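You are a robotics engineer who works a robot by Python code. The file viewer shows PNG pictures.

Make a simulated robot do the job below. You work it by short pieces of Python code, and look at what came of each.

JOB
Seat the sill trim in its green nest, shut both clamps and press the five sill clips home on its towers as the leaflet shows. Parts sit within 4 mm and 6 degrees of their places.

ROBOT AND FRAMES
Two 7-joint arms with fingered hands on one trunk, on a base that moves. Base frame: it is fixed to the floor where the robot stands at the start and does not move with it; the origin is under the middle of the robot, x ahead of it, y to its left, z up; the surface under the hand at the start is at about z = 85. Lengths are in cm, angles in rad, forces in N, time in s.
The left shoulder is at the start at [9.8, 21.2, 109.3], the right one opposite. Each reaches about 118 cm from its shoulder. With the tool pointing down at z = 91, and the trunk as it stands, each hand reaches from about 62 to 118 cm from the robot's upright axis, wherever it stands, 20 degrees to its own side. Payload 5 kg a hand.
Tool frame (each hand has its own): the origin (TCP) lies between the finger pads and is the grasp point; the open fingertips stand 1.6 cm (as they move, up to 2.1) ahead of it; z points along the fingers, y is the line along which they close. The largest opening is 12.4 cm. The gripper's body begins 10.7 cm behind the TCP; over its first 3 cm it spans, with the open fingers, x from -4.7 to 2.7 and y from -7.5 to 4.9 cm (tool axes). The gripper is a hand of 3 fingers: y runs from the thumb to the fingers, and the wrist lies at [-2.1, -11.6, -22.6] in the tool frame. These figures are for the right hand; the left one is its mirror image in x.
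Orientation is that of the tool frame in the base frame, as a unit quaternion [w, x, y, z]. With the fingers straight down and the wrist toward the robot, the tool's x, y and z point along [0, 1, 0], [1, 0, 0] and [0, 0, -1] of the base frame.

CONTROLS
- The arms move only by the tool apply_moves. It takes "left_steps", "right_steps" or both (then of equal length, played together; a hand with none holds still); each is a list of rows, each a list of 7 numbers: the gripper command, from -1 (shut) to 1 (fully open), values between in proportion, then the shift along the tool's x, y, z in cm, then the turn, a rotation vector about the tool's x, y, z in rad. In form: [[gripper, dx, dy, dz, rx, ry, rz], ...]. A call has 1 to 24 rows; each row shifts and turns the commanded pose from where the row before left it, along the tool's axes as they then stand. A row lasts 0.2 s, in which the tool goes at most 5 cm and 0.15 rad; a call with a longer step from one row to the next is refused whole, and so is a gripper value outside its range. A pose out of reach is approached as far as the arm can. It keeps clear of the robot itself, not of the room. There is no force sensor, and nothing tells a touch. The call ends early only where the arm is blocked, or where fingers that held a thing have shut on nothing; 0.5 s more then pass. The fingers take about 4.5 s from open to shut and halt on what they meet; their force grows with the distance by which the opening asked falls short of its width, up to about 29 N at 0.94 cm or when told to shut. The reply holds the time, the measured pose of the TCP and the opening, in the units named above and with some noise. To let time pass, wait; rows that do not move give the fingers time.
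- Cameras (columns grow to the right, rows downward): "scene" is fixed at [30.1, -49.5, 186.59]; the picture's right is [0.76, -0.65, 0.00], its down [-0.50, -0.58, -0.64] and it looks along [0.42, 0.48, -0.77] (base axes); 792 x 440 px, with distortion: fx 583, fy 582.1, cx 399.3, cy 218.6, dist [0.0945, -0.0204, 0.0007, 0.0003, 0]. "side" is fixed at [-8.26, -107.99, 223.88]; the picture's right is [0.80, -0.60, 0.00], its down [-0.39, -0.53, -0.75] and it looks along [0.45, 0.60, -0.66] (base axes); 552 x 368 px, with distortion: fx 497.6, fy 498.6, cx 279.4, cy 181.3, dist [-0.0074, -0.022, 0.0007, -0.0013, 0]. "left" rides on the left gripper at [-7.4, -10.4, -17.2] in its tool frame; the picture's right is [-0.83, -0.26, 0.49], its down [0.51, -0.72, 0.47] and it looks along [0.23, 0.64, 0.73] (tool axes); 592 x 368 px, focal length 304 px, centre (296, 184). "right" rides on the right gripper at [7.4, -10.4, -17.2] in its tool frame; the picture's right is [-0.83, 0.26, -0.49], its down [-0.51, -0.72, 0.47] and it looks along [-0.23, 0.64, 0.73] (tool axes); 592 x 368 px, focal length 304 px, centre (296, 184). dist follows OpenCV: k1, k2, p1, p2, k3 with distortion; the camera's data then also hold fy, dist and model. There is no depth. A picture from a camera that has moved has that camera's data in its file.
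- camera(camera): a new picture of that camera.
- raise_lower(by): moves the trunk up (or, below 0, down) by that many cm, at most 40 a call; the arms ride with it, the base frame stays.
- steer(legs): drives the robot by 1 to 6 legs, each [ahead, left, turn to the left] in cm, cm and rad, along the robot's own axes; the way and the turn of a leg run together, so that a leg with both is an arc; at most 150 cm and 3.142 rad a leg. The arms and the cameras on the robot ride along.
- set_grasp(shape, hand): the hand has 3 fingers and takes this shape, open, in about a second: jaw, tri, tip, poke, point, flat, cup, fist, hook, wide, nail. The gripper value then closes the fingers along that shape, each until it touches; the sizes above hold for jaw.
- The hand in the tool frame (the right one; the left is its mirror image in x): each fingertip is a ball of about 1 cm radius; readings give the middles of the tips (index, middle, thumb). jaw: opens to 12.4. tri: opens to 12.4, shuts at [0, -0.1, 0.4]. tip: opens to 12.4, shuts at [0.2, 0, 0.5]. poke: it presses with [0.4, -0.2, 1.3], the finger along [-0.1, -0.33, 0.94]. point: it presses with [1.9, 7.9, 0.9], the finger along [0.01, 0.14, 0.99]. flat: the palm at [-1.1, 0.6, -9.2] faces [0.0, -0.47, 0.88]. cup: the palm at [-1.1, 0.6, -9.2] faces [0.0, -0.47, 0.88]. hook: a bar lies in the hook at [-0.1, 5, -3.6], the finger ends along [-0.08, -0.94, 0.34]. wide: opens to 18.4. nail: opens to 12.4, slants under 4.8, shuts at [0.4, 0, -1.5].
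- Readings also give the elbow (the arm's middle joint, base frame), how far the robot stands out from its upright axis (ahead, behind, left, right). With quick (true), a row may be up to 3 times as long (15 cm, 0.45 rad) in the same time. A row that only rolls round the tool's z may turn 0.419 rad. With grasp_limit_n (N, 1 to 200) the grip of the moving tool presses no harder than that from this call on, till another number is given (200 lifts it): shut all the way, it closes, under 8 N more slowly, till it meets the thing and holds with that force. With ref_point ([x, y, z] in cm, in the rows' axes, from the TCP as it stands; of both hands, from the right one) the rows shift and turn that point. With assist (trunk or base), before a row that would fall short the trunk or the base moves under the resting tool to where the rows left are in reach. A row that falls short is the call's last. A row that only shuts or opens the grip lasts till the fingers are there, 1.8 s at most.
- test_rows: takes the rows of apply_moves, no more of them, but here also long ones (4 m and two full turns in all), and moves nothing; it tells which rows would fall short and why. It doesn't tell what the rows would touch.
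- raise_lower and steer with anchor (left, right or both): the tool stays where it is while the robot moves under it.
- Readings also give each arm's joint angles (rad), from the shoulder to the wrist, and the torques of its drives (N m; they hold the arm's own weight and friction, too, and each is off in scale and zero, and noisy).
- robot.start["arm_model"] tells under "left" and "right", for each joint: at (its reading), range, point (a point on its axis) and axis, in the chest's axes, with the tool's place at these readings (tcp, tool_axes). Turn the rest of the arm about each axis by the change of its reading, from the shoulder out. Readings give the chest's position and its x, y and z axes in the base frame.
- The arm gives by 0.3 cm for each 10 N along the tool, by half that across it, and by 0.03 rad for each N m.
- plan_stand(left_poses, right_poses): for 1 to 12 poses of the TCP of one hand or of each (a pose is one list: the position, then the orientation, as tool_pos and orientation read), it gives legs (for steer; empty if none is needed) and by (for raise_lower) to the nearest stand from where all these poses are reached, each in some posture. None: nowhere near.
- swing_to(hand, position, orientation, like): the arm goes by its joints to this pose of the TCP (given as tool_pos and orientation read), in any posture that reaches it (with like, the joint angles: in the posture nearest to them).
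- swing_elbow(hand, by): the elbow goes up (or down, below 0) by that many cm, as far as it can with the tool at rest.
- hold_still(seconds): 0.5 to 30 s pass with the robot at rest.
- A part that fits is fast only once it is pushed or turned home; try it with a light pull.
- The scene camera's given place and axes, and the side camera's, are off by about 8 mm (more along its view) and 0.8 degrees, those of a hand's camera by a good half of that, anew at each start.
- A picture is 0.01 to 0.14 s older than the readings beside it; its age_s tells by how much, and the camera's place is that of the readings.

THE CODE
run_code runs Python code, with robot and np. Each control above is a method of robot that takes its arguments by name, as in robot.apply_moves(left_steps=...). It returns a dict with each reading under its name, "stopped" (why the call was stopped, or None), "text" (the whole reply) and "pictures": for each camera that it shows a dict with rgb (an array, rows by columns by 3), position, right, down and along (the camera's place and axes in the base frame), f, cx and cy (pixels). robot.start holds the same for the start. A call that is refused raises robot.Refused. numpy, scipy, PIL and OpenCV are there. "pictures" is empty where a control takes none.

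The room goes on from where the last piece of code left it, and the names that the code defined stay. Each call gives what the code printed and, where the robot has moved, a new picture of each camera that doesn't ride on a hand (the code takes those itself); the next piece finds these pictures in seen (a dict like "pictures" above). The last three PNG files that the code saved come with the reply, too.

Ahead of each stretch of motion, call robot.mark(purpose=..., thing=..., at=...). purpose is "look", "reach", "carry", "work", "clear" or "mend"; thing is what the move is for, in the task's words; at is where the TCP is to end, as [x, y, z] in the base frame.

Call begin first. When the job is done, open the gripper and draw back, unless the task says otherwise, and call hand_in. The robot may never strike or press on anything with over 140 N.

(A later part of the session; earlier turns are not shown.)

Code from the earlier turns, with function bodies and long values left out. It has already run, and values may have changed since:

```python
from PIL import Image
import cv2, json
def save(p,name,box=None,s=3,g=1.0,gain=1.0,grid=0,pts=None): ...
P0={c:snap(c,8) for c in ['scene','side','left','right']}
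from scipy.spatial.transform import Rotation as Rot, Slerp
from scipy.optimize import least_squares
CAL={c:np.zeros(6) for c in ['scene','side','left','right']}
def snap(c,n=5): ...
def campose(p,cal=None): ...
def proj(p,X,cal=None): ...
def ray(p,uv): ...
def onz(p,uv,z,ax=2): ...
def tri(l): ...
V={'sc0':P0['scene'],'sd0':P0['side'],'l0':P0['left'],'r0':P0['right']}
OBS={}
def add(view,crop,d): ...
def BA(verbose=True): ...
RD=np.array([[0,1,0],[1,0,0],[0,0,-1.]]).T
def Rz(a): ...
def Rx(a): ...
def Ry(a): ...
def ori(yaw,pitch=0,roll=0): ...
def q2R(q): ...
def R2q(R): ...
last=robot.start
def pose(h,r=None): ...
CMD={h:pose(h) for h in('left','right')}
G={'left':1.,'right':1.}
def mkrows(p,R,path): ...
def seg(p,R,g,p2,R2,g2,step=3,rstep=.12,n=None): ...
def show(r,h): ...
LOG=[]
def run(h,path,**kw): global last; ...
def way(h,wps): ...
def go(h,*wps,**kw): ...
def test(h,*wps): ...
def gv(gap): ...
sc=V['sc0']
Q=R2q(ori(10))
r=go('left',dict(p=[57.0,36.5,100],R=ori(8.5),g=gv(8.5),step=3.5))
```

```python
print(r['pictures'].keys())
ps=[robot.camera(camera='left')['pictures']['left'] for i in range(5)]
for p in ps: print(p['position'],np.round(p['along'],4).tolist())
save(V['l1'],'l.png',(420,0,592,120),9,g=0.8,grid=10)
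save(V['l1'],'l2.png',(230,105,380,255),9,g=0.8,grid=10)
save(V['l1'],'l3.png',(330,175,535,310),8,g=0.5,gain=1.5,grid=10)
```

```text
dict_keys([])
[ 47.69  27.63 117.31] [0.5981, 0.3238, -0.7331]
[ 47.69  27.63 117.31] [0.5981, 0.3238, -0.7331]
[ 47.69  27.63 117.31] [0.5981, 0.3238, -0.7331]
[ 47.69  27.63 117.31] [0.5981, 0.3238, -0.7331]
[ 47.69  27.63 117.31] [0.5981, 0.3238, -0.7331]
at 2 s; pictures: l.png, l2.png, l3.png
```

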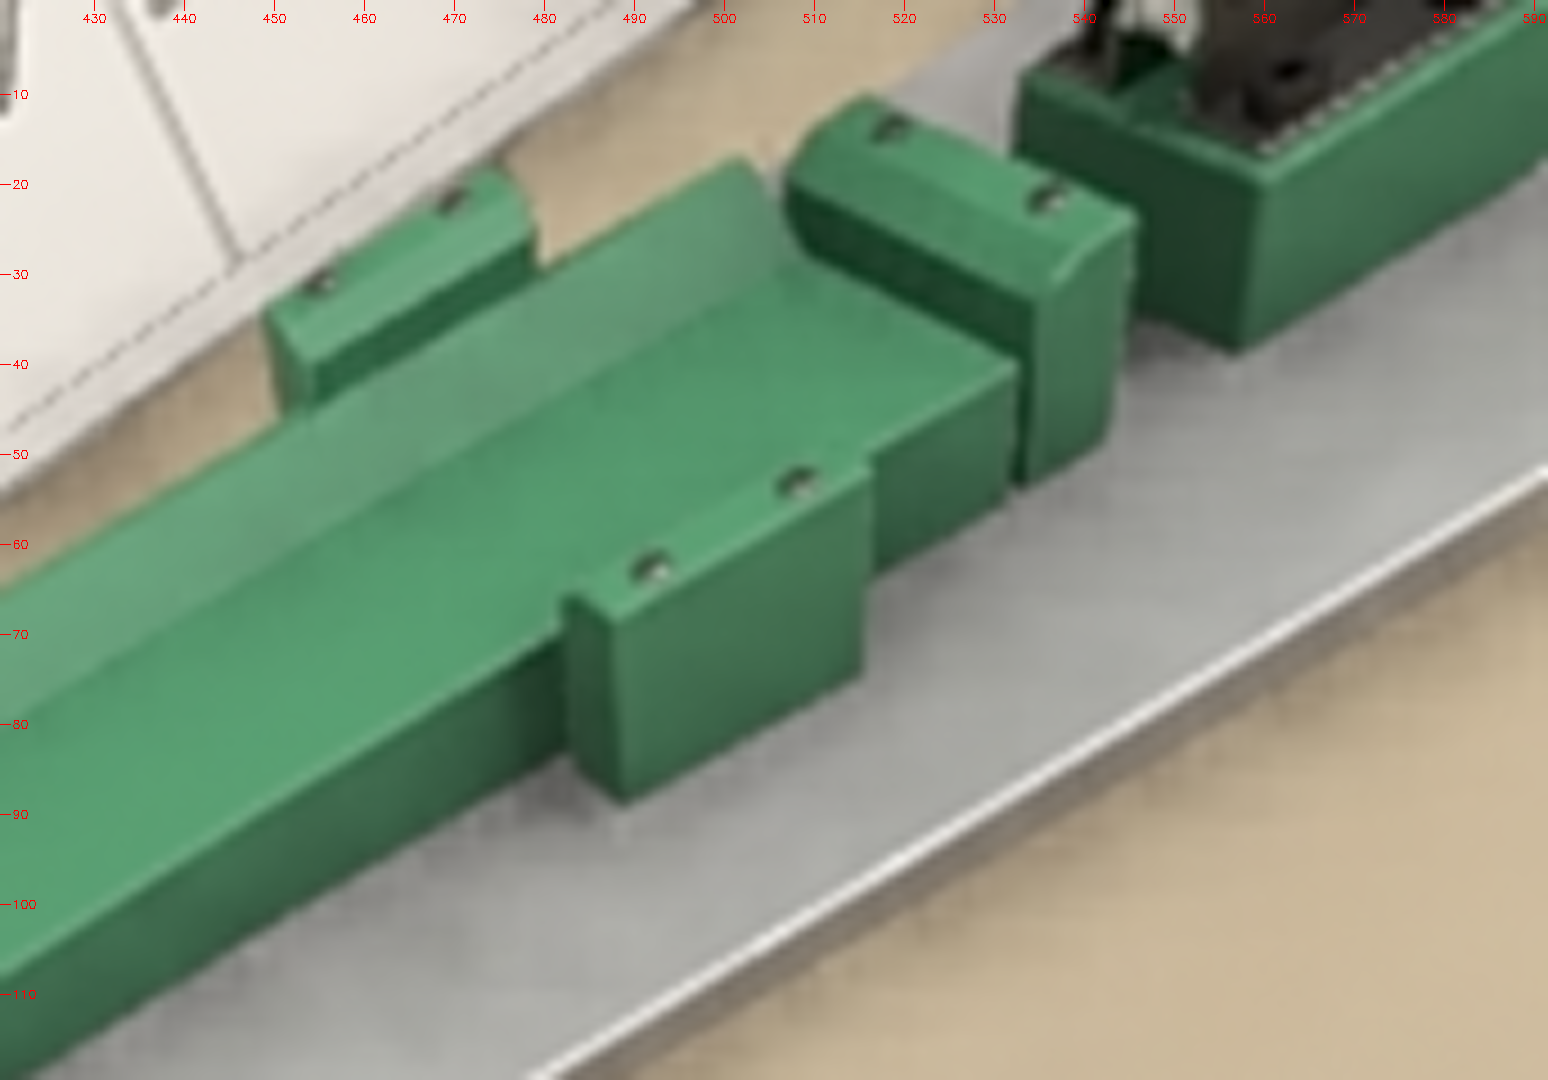

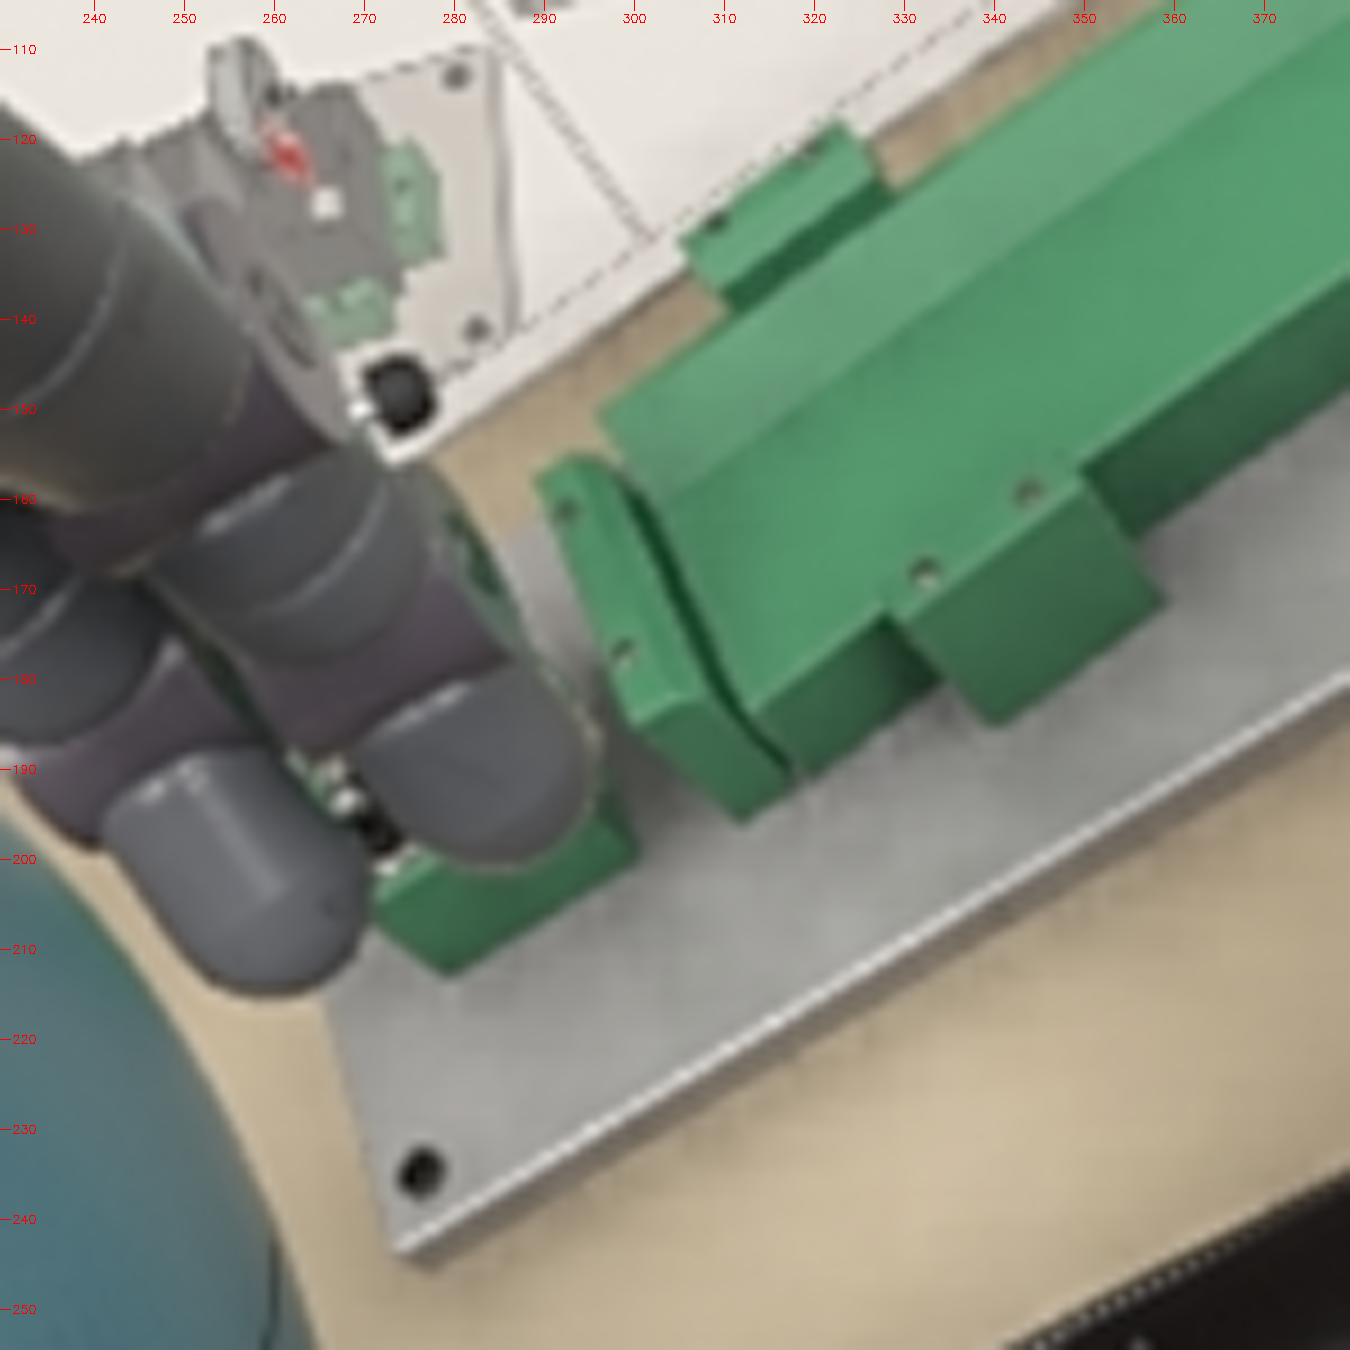

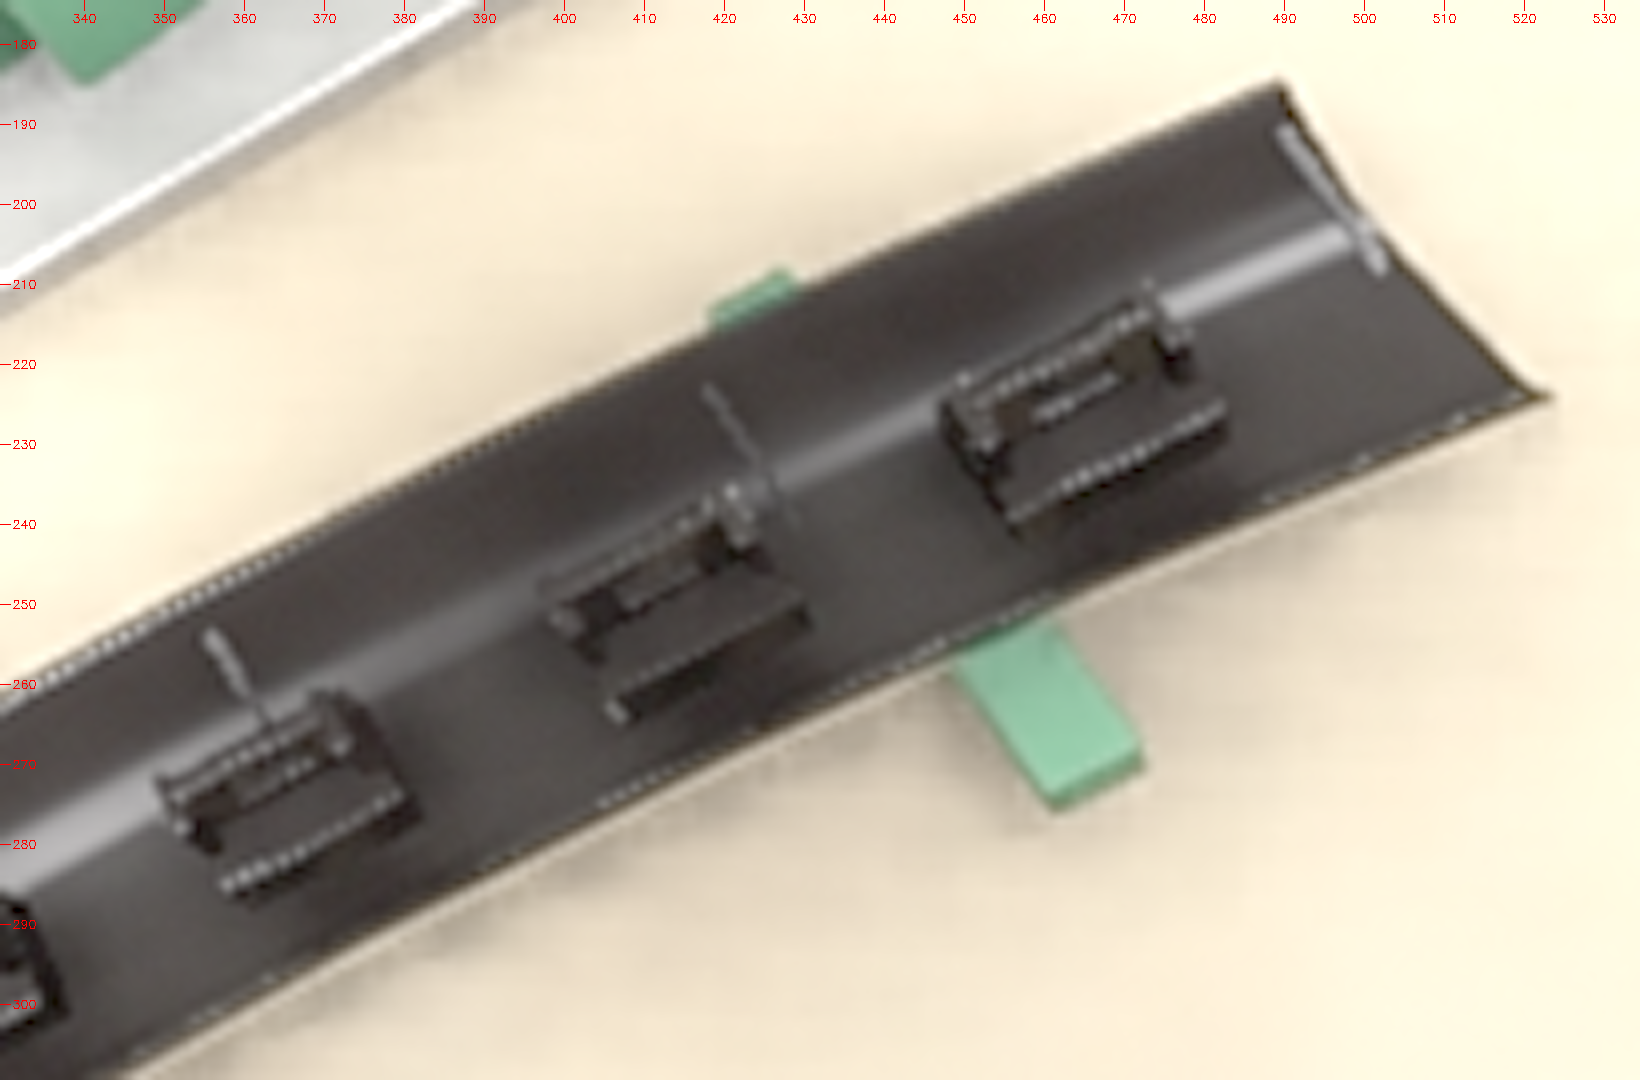

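```python
V['l0']['rd']=robot.start;V['r0']['rd']=robot.start
for v in('l0','l1'):
    p,R=pose('left',V[v]['rd']); campose(V[v]); print(np.round(R.T@(V[v]['position']-p),3).tolist(),np.round(np.degrees(Rot.from_matrix(R.T@V[v]['R0']).as_rotvec()),3).tolist())
add('l1',(420,0,9),dict(g3a=(318,283),g3c=(452,201),g2a=(650,568),g2c=(798,482),e3=(1048,200),e4=(890,129),g2b=(863,674),g2d=(624,806),bRl=(1238,354),nRF=(738,156),nRN=(1016,365),eRn=(1035,301),eRf=(786,179),g3i=(314,371),g3j=(533,233)))
add('l1',(230,105,9),dict(A=(421,1171),pA=(397,1250),padL=(400,395),lfL=(393,462),bLn=(640,856),g1b=(1167,601),g1d=(998,729),e1=(624,652),e2=(567,512),g1a=(926,572),g1c=(1029,492),g4a=(716,223),g4c=(812,153),nLF=(598,411),nLN=(755,712),g4i=(725,298),g4j=(882,181)))
add('l1',(330,175,8),dict(tRF=(1281,78),tRN=(1556,398),s2a=(1056,797),s2b=(1143,752)))
add('l0',(325,0,6),dict(g2d=(1287,346),g1d=(606,896),e3=(1484,13),nRN=(1468,99),nLF=(331,765),nLN=(470,899),bRl=(1563,88),g3i=(1070,142),g3j=(1190,63),g4i=(393,687),g4j=(489,612)))
add('l1',(0,0,2.7),dict(tLN=(711,980)))
add('l0',(360,110,6),dict(s2a=(1208,493),s2b=(1266,453)))
TIPS=[]
def addtip(v,crop,i,xy):
    h=V[v]['cam'];rd=V[v]['rd'];p,R=pose(h,rd)
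    TIPS.append((v,p+R@np.array(rd[h+'_fingertips'][i]),np.array([crop[0]+xy[0]/crop[2]-.5,crop[1]+xy[1]/crop[2]-.5])))
addtip('l1',(230,105,9),0,(497,768));addtip('l1',(230,105,9),1,(268,893))
for v,Xt,uv in TIPS: print(proj(V[v],Xt),uv)
LEVEL=[['A','B','C','D'],['pA','pC','pD','bLn','bRn','g1b','g2b','g1d','g2d','bRl'],['e1','e2','e3','e4'],['g1a','g1c','g2a','g2c'],['g3a','g3c','g4a','g4c'],['lfL','lfR'],['hL','hR'],['nLN','nRN']]
def BA(verbose=True):
    names=[k for k in OBS if len(OBS[k])>1]; cams=list(CAL)
    X0=np.array([tri([(V[v],uv) for v,uv in OBS[k].items()]) for k in names])
    byv={v:[(i,OBS[k][v]) for i,k in enumerate(names) if v in OBS[k]] for v in V}
    lev=[[names.index(k) for k in l if k in names] for l in LEVEL]
    def f(x):
        cal={c:x[6*i:6*i+6] for i,c in enumerate(cams)};X=x[24:].reshape(-1,3);r=[]
        for v,l in byv.items():
            if l: r.append(((proj(V[v],X[[i for i,_ in l]],cal[V[v]['cam']])-np.array([u for _,u in l]))/0.35).ravel())
        for c in cams:
            k=1 if c in('scene','side') else .55
            r.append(cal[c]/(k*np.array([.6,.6,1,.009,.009,.009])))
        for l in lev: r.append((X[l,2]-X[l,2].mean())/0.03)
        for v,Xt,uv in TIPS: r.append((proj(V[v],Xt,cal[V[v]['cam']])-uv)/1.0)
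        return np.concatenate(r)
    s=least_squares(f,np.r_[np.concatenate([CAL[c] for c in cams]),X0.ravel()],loss='soft_l1',f_scale=2,x_scale='jac')
    cov=np.linalg.inv(s.jac.T@s.jac); sd=np.sqrt(np.diag(cov))
    for i,c in enumerate(cams): CAL[c]=s.x[6*i:6*i+6]; print(c,CAL[c][:3],np.degrees(CAL[c][3:]),'sd',sd[6*i:6*i+3],np.degrees(sd[6*i+3:6*i+6]))
    X=dict(zip(names,s.x[24:].reshape(-1,3)))
    if verbose:
        for i,k in enumerate(names): print(k,X[k],sd[24+3*i:27+3*i],{v:round(float(np.linalg.norm(proj(V[v],X[k])-uv)),1) for v,uv in OBS[k].items()})
    return X
X=BA()
```

```text
[-7.534, -10.554, -17.154] [-31.921, -48.936, -144.074]
[-7.305, -10.716, -17.253] [-31.74, -48.616, -144.311]
[284.1  185.39] [284.72 189.83]
[261.67 200.51] [259.28 203.72]
scene [-0.16 -0.02  0.84] [-0.09  0.09  0.46] sd [0.41 0.42 0.48] [0.19 0.19 0.16]
side [-0.03 -0.04  0.07] [-0.43  0.14  0.58] sd [0.53 0.53 0.7 ] [0.16 0.15 0.21]
left [ 0.05 -0.44  0.44] [-0.09 -0.01  0.62] sd [0.09 0.1  0.32] [0.17 0.09 0.11]
right [ 0.14  0.34 -0.79] [-0.22  0.24 -0.18] sd [0.26 0.22 0.31] [0.25 0.25 0.25]
A [66.82 45.02 86.72] [0.17 0.13 0.22] {'sc0': 0.1, 'sd0': 0.1, 'l0': 0.1, 'l1': 0.2}
C [73.63  2.52 86.72] [0.17 0.17 0.22] {'sc0': 0.1, 'sd0': 0.1, 'r0': 0.0}
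D [82.66  3.96 86.72] [0.18 0.17 0.23] {'sc0': 0.1, 'r0': 0.1}
tLF [58.05 48.93 88.31] [0.19 0.14 0.24] {'sc0': 0.1, 'sd0': 0.2, 'l0': 0.0}
tLN [53.03 48.1  87.34] [0.19 0.14 0.22] {'sc0': 0.2, 'sd0': 0.2, 'l0': 0.6, 'l1': 0.7}
tRF [62.03 21.52 88.18] [0.17 0.16 0.23] {'sc0': 0.6, 'sd0': 0.2, 'l0': 0.2, 'l1': 0.4}
tRN [58.11 20.78 86.96] [0.17 0.16 0.24] {'sc0': 0.0, 'sd0': 0.3, 'l1': 0.1}
hL [71.55 44.49 96.87] [0.18 0.13 0.23] {'sc0': 0.2, 'sd0': 0.5, 'l0': 0.1}
hR [78.1   4.44 96.88] [0.17 0.17 0.23] {'sc0': 0.5, 'sd0': 0.5, 'r0': 0.2}
pA [65.8  45.61 86.56] [0.18 0.14 0.22] {'sc0': 0.2, 'sd0': 0.5, 'l0': 0.5, 'l1': 0.3}
pC [72.89  1.43 86.56] [0.17 0.17 0.22] {'sc0': 0.5, 'sd0': 0.7, 'r0': 0.3}
pD [83.54  3.22 86.56] [0.19 0.17 0.22] {'sc0': 0.7, 'r0': 0.3}
padL [72.32 39.19 94.98] [0.17 0.13 0.23] {'sc0': 0.3, 'sd0': 0.4, 'l0': 0.1, 'l1': 0.1}
lfL [80.2  47.05 85.8 ] [0.24 0.17 0.29] {'sc0': 0.9, 'sd0': 0.4, 'l0': 0.9, 'l1': 17.2}
lfR [87.75  5.97 85.8 ] [0.21 0.19 0.29] {'sc0': 0.2, 'r0': 0.1}
bLn [70.39 40.8  86.59] [0.17 0.14 0.22] {'sc0': 0.9, 'l0': 0.9, 'l1': 0.3}
bRn [76.18  4.3  86.58] [0.17 0.17 0.22] {'sc0': 0.7, 'sd0': 0.4, 'r0': 0.3}
g1b [70.6  32.43 86.58] [0.16 0.14 0.22] {'sc0': 0.8, 'l0': 0.0, 'l1': 0.3}
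g2b [73.83 13.04 86.57] [0.16 0.16 0.22] {'sc0': 0.5, 'l0': 0.8, 'l1': 0.9}
e1 [71.23 39.03 89.77] [0.17 0.13 0.22] {'sc0': 0.7, 'l0': 0.1, 'l1': 0.4}
e2 [74.21 39.47 89.75] [0.18 0.13 0.23] {'sc0': 2.2, 'l0': 0.1, 'l1': 0.6}
g1a [70.29 34.69 89.75] [0.16 0.14 0.22] {'sc0': 0.0, 'l0': 0.1, 'l1': 0.1}
g1c [70.77 33.06 89.75] [0.16 0.14 0.22] {'sc0': 0.3, 'l0': 0.2, 'l1': 0.2}
g2a [73.87 15.38 89.75] [0.16 0.17 0.22] {'l0': 0.2, 'l1': 0.2}
g2c [74.04 13.72 89.75] [0.16 0.17 0.22] {'l0': 0.2, 'l1': 0.1}
g3a [79.98 16.24 90.7 ] [0.16 0.16 0.23] {'l0': 0.1, 'l1': 0.1}
g3c [80.09 14.56 90.7 ] [0.16 0.17 0.23] {'l0': 0.2, 'l1': 0.2}
g4a [77.02 35.97 90.7 ] [0.17 0.13 0.23] {'l0': 0.1, 'l1': 0.1}
g4c [77.4  34.34 90.7 ] [0.17 0.14 0.23] {'l0': 0.3, 'l1': 0.3}
e3 [76.15  9.97 89.77] [0.16 0.18 0.23] {'l1': 0.4, 'l0': 0.5}
g2d [73.5  15.97 86.56] [0.15 0.16 0.22] {'l1': 0.2, 'l0': 0.2}
bRl [75.7   8.   86.57] [0.15 0.18 0.22] {'l1': 0.1, 'l0': 0.1}
nRN [75.52 10.57 88.28] [0.18 0.19 0.24] {'l1': 0.2, 'l0': 0.2}
g3i [79.97 16.45 89.5 ] [0.22 0.18 0.28] {'l1': 0.2, 'l0': 0.3}
g3j [79.55 13.89 90.07] [0.22 0.19 0.28] {'l1': 0.3, 'l0': 0.4}
g1d [69.85 35.18 86.57] [0.17 0.14 0.22] {'l1': 0.3, 'l0': 0.3}
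nLF [75.79 38.82 89.53] [0.21 0.14 0.26] {'l1': 0.6, 'l0': 0.7}
nLN [70.59 37.97 88.28] [0.18 0.14 0.24] {'l1': 0.3, 'l0': 0.4}
g4i [76.75 36.49 89.55] [0.2  0.13 0.25] {'l1': 0.0, 'l0': 0.1}
g4j [76.82 33.64 90.01] [0.2  0.14 0.26] {'l1': 0.3, 'l0': 0.4}
s2a [56.01 27.   85.96] [0.17 0.16 0.25] {'l1': 0.5, 'l0': 0.6}
s2b [56.06 26.   86.43] [0.17 0.16 0.24] {'l1': 0.3, 'l0': 0.4}
at 2 s; pictures: none, as the robot has not moved
```

```python
Ml=RD.T@V['l0']['R0']; Mr=RD.T@V['r0']['R0']
Sx=np.diag([-1,1,1.]); M=(Ml+Sx@Mr@Sx)/2; U,_,Vt=np.linalg.svd(M); M=U@Vt
MOUNT={'left':(M,np.array([-7.4,-10.4,-17.2])),'right':(Sx@M@Sx,np.array([7.4,-10.4,-17.2]))}
def tp(p):
    campose(p); M,t=MOUNT[p['cam']]; R=p['R0']@M.T; return p['position']-R@t,R
def ypr(R): return Rot.from_matrix(R@RD.T).as_euler('ZYX',degrees=True)
for v in('l0','l1','r0'): print(tp(V[v])[0],ypr(tp(V[v])[1]))
TIPS=[]
def addtip(v,crop,i,xy):
    h=V[v]['cam'];rd=V[v]['rd'];p,R=tp(V[v])
    TIPS.append((v,p+R@np.array(rd[h+'_fingertips'][i]),np.array([crop[0]+xy[0]/crop[2]-.5,crop[1]+xy[1]/crop[2]-.5])))
addtip('l1',(230,105,9),0,(497,768));addtip('l1',(230,105,9),1,(268,893))
del OBS['lfL']['l1'],OBS['e2']['sc0'],OBS['s2a'],OBS['s2b']
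X=BA(False)
for v,Xt,uv in TIPS: print(proj(V[v],Xt),uv)
def nestframe():
    global NO,NR,NY
    d=X['A']-X['C']; NY=np.degrees(np.arctan2(-d[0],d[1])); NR=Rz(NY); NO=(X['A']+X['D'])/2; NO[2]=0; print('nest',NO,NY)
nestframe()
def N(x): return (np.array(x)-NO)@NR
def W(x): return np.array(x)@NR.T+NO
for k in X: print(k,X[k],N(X[k]))
for k,z in(('nRF',X['nLF'][2]),('e4',X['e3'][2])): print(k,N(onz(V['l1'],OBS[k]['l1'],z)))
```

```text
[ 52.74  50.69 109.18] [-0.02 -0.06  0.05]
[ 56.86  36.51 100.11] [8.36 0.12 0.16]
[ 81.05 -16.02 114.23] [-0.02  0.06  0.05]
scene [-0.09  0.16  0.67] [-0.08 -0.03  0.4 ] sd [0.41 0.42 0.47] [0.19 0.18 0.16]
side [ 0.13  0.12 -0.22] [-0.41  0.03  0.51] sd [0.53 0.53 0.7 ] [0.16 0.15 0.21]
left [-0.02 -0.16  0.33] [-0.18  0.1   0.55] sd [0.09 0.09 0.32] [0.17 0.09 0.11]
right [ 0.06  0.46 -0.86] [-0.26  0.18 -0.23] sd [0.25 0.23 0.31] [0.25 0.24 0.26]
[283.17 189.23] [284.72 189.83]
[260.53 204.71] [259.28 203.72]
nest [74.49 24.58  0.  ] 9.203633888263727
A [66.52 45.15 86.6 ] [-4.58 21.57 86.6 ]
C [73.42  2.57 86.6 ] [ -4.58 -21.56  86.6 ]
D [82.46  4.02 86.6 ] [  4.58 -21.57  86.6 ]
tLF [57.74 49.07 88.2 ] [-12.62  26.85  88.2 ]
tLN [52.71 48.23 87.22] [-17.72  26.82  87.22]
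tRF [61.76 21.59 88.06] [-13.04  -0.92  88.06]
tRN [57.83 20.84 86.83] [-17.05  -1.03  86.83]
hL [71.27 44.64 96.76] [ 0.03 20.31 96.76]
hR [77.91  4.49 96.77] [  0.16 -20.38  96.77]
pA [65.5  45.75 86.43] [-5.48 22.33 86.43]
pC [72.68  1.48 86.43] [ -5.48 -22.52  86.43]
pD [83.34  3.28 86.43] [  5.33 -22.45  86.43]
padL [72.05 39.33 94.86] [-0.05 14.95 94.86]
lfL [79.77 47.33 85.76] [ 8.85 21.61 85.76]
lfR [87.52  6.   85.76] [  9.89 -20.43  85.76]
bLn [70.1  40.92 86.45] [-1.72 16.83 86.45]
bRn [75.97  4.36 86.45] [ -1.77 -20.2   86.45]
g1b [70.33 32.54 86.45] [-2.83  8.52 86.45]
g2b [73.6  13.09 86.44] [ -2.72 -11.2   86.44]
e1 [70.91 39.14 89.72] [-1.21 14.94 89.72]
e2 [73.81 39.61 89.72] [ 1.74 14.94 89.72]
g1a [70.03 34.81 89.62] [-2.77 10.81 89.62]
g1c [70.51 33.18 89.62] [-2.55  9.12 89.62]
g2a [73.66 15.44 89.62] [-2.28 -8.9  89.62]
g2c [73.83 13.77 89.62] [ -2.38 -10.56  89.62]
g3a [79.79 16.31 90.56] [ 3.91 -9.01 90.56]
g3c [79.9  14.62 90.56] [  3.75 -10.7   90.56]
g4a [76.77 36.1  90.56] [ 4.09 11.   90.56]
g4c [77.15 34.46 90.56] [ 4.21  9.33 90.56]
e3 [75.87 10.07 89.73] [ -0.96 -14.54  89.73]
g2d [73.27 16.03 86.43] [-2.57 -8.25 86.43]
bRl [75.5   8.03 86.44] [ -1.65 -16.5   86.44]
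nRN [75.32 10.6  88.14] [ -1.42 -13.93  88.14]
g3i [79.77 16.51 89.36] [ 3.92 -8.81 89.36]
g3j [79.36 13.95 89.93] [  3.1  -11.27  89.93]
g1d [69.57 35.29 86.43] [-3.14 11.36 86.43]
nLF [75.53 38.95 89.38] [ 3.33 14.01 89.38]
nLN [70.33 38.09 88.13] [-1.95 14.   88.13]
g4i [76.5  36.61 89.4 ] [ 3.91 11.56 89.4 ]
g4j [76.58 33.76 89.87] [ 3.53  8.73 89.87]
nRF [  2.82 -13.69  89.38]
e4 [  1.41 -14.51  89.73]
at 2 s; pictures: none, as the robot has not moved
```

```python
def px(crop,xy): return np.array([crop[0]+xy[0]/crop[2]-.5,crop[1]+xy[1]/crop[2]-.5])
c0=(360,110,6);c1=(330,175,8)
for nm,a,b in [('t3nl',(700,640),(229,885)),('t3nr',(797,572),(398,797)),('rib3',(637,510),(213,637)),('rib4',(933,304),(709,390)),('t5nl',(1165,332),(1011,516)),('t5nr',(1278,249),(1222,406)),('t5top',(1233,190),(1150,285)),('t3top',(752,503),(325,692))]:
    l=[(V['l0'],px(c0,a)),(V['l1'],px(c1,b))];x=tri(l);print(nm,N(x),[np.linalg.norm(proj(p,x)-u).round(1) for p,u in l])
def ortho(p,z,xr,yr,s=40,g=.6,gain=1.2):
    xs=np.arange(xr[1],xr[0],-1/s);ys=np.arange(yr[1],yr[0],-1/s)
    YY,XX=np.meshgrid(ys,xs);P3=W(np.stack([XX.ravel(),YY.ravel(),np.full(XX.size,z)],1))
    uv=proj(p,P3).astype(np.float32).reshape(*XX.shape,2)
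    im=cv2.remap(p['f32'],uv[...,0],uv[...,1],cv2.INTER_CUBIC)
    im=np.ascontiguousarray((np.clip(im/255*gain,0,1)**g*255).astype(np.uint8))
    for x in range(int(np.ceil(xr[0])),int(xr[1])+1):
        yy=int((xr[1]-x)*s);cv2.putText(im,str(x),(2,yy+4),0,.4,(255,0,0),1)
        for y in range(int(np.ceil(yr[0])),int(yr[1])+1): cv2.circle(im,(int((yr[1]-y)*s),yy),1,(255,0,0),-1)
    for y in range(int(np.ceil(yr[0])),int(yr[1])+1): cv2.putText(im,str(y),(int((yr[1]-y)*s)-6,12),0,.4,(255,0,0),1)
    return im
Image.fromarray(np.vstack([ortho(V[v],88,(-20,-10),(-3,29),s=45) for v in('l0','l1','sc0')])).save('o.png')
```

```text
t3nl [-15.49  14.14  87.8 ] [np.float64(0.0), np.float64(0.0)]
t3nr [-15.4   11.86  87.49] [np.float64(0.1), np.float64(0.2)]
rib3 [-12.64  13.01  87.78] [np.float64(0.2), np.float64(0.2)]
rib4 [-12.87   6.19  87.79] [np.float64(0.2), np.float64(0.2)]
t5nl [-15.88   4.26  87.81] [np.float64(0.1), np.float64(0.1)]
t5nr [-15.81   1.77  87.67] [np.float64(0.0), np.float64(0.0)]
t5top [-14.71   1.72  88.61] [np.float64(0.9), np.float64(1.0)]
t3top [-14.4   11.84  88.99] [np.float64(0.2), np.float64(0.2)]
at 2 s; pictures: o.png
```

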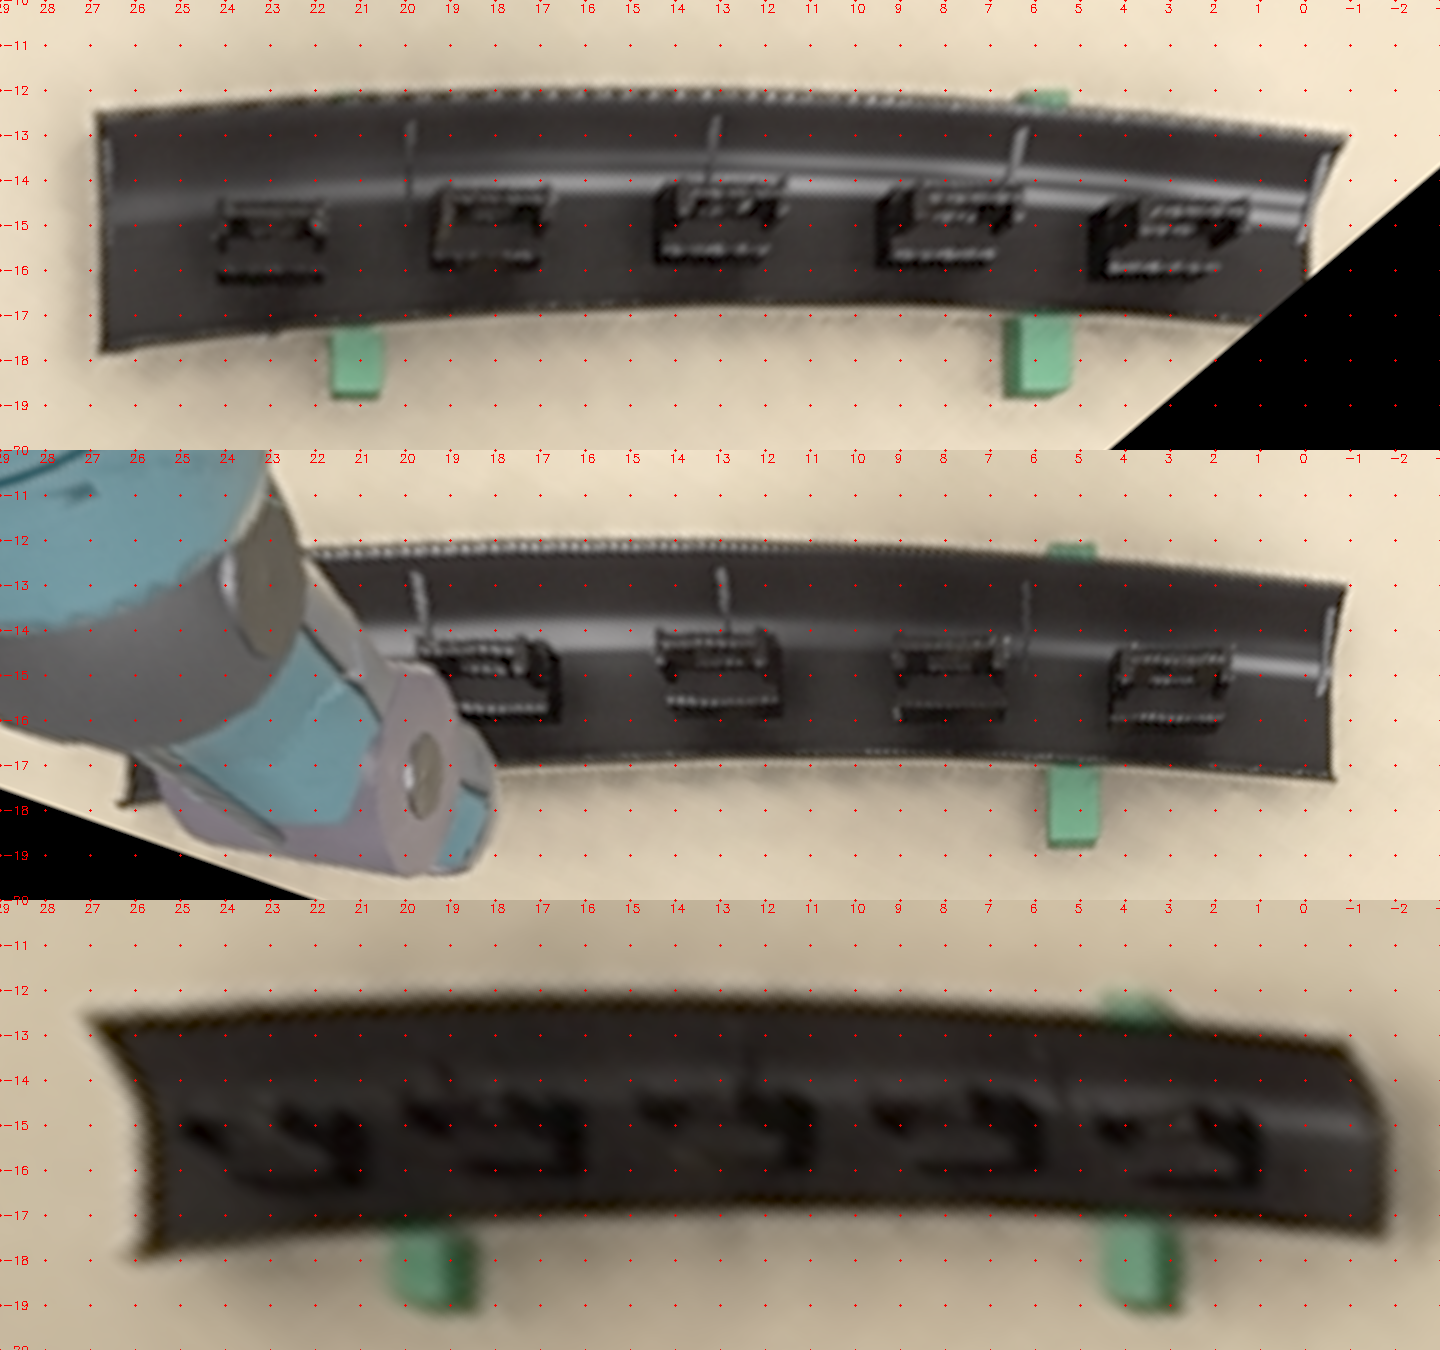

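```python
t,d=ray(V['l1'],px((230,105,9),(425,1272))); s=np.dot(X['pA'][:2]-t[:2],d[:2])/np.dot(d[:2],d[:2]); print('table',t+s*d)
CMD['left']=(np.array([56.89,36.40,100.0]),ori(8.5))
CMD['right']=(tp(V['r0'])[0],ori(0))
def look(name,c='left',n=6):
    V[name]=snap(c,n); V[name]['rd']=last
    if c in CMD:
        p,R=tp(V[name]); print(name,'tcp',p,'N',N(p),'ypr',ypr(R),'| err',p-CMD[c][0],ypr(R)-ypr(CMD[c][1]))
    return V[name]
r=go('left',dict(p=W([-14.5,13.2,91.5]),R=ori(NY+.25,-10),g=gv(6.3),step=2.5))
look('l2')
save(V['l2'],'l.png',s=2.7,g=0.65,grid=20,pts=[proj(V['l2'],X[k]) for k in X])
```

```text
table [65.46 45.78 85.67]
t 3.4 stopped None left [58.32 35.33 91.45] err [ 0.26  0.04 -0.05] rot err [-0.09 -0.02 -0.02] gap 6.09 
 tips [[-0.79, 3.9, 0.54], [1.45, 4.05, 0.47], [0.03, -4.13, 0.44]] 
 q [0.298, 1.642, 0.37, 2.503, 0.871, -1.227, 1.274] tau [14.91, 27.84, 15.54, -1.04, -1.12, 0.54, 0.09] elbow [14.57, 68.88, 112.85] chest [8.12, 0.05, 110.47]
l2 tcp [58.23 35.33 91.62] N [-14.34  13.21  91.62] ypr [  9.35 -10.1    0.14] | err [0.16 0.03 0.12] [-0.11 -0.1   0.14]
at 3 s; pictures: scene, side, l.png
```

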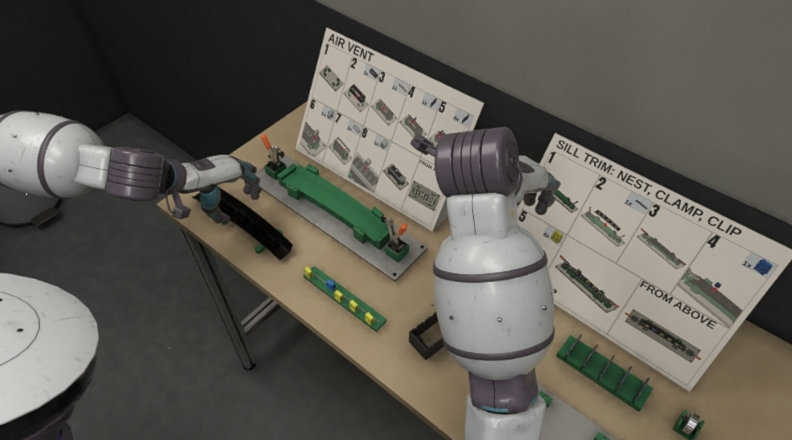

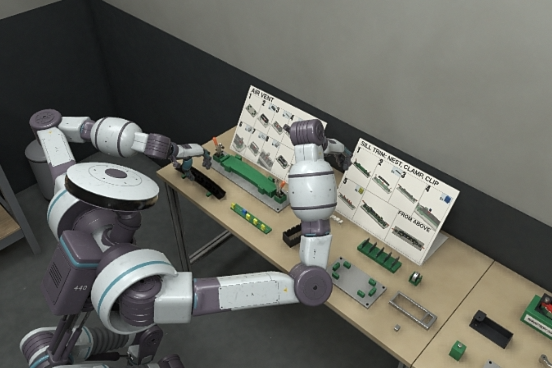

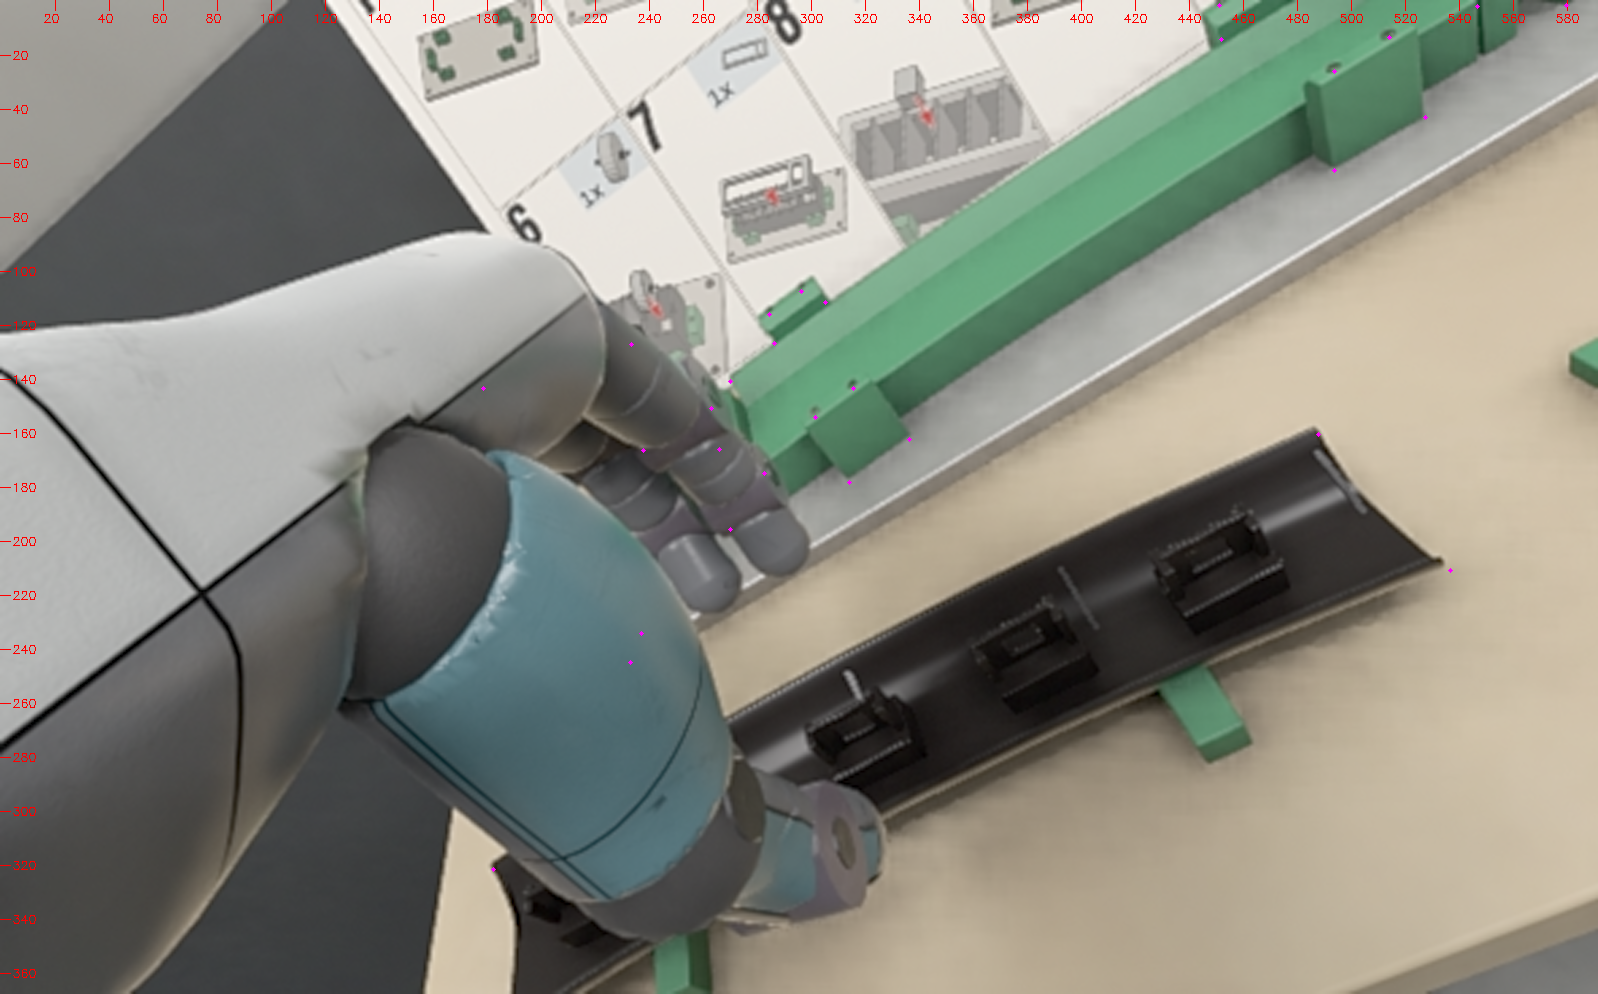

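```python
save(V['l2'],'l.png',(420,0,592,225),6,g=0.7,grid=10)
save(V['l2'],'l2.png',(230,95,350,235),9,g=0.8,grid=10)
save(V['l2'],'l3.png',(170,240,350,368),8,g=0.5,gain=1.5,grid=10)
```

```text
at 3 s; pictures: l.png, l2.png, l3.png
```

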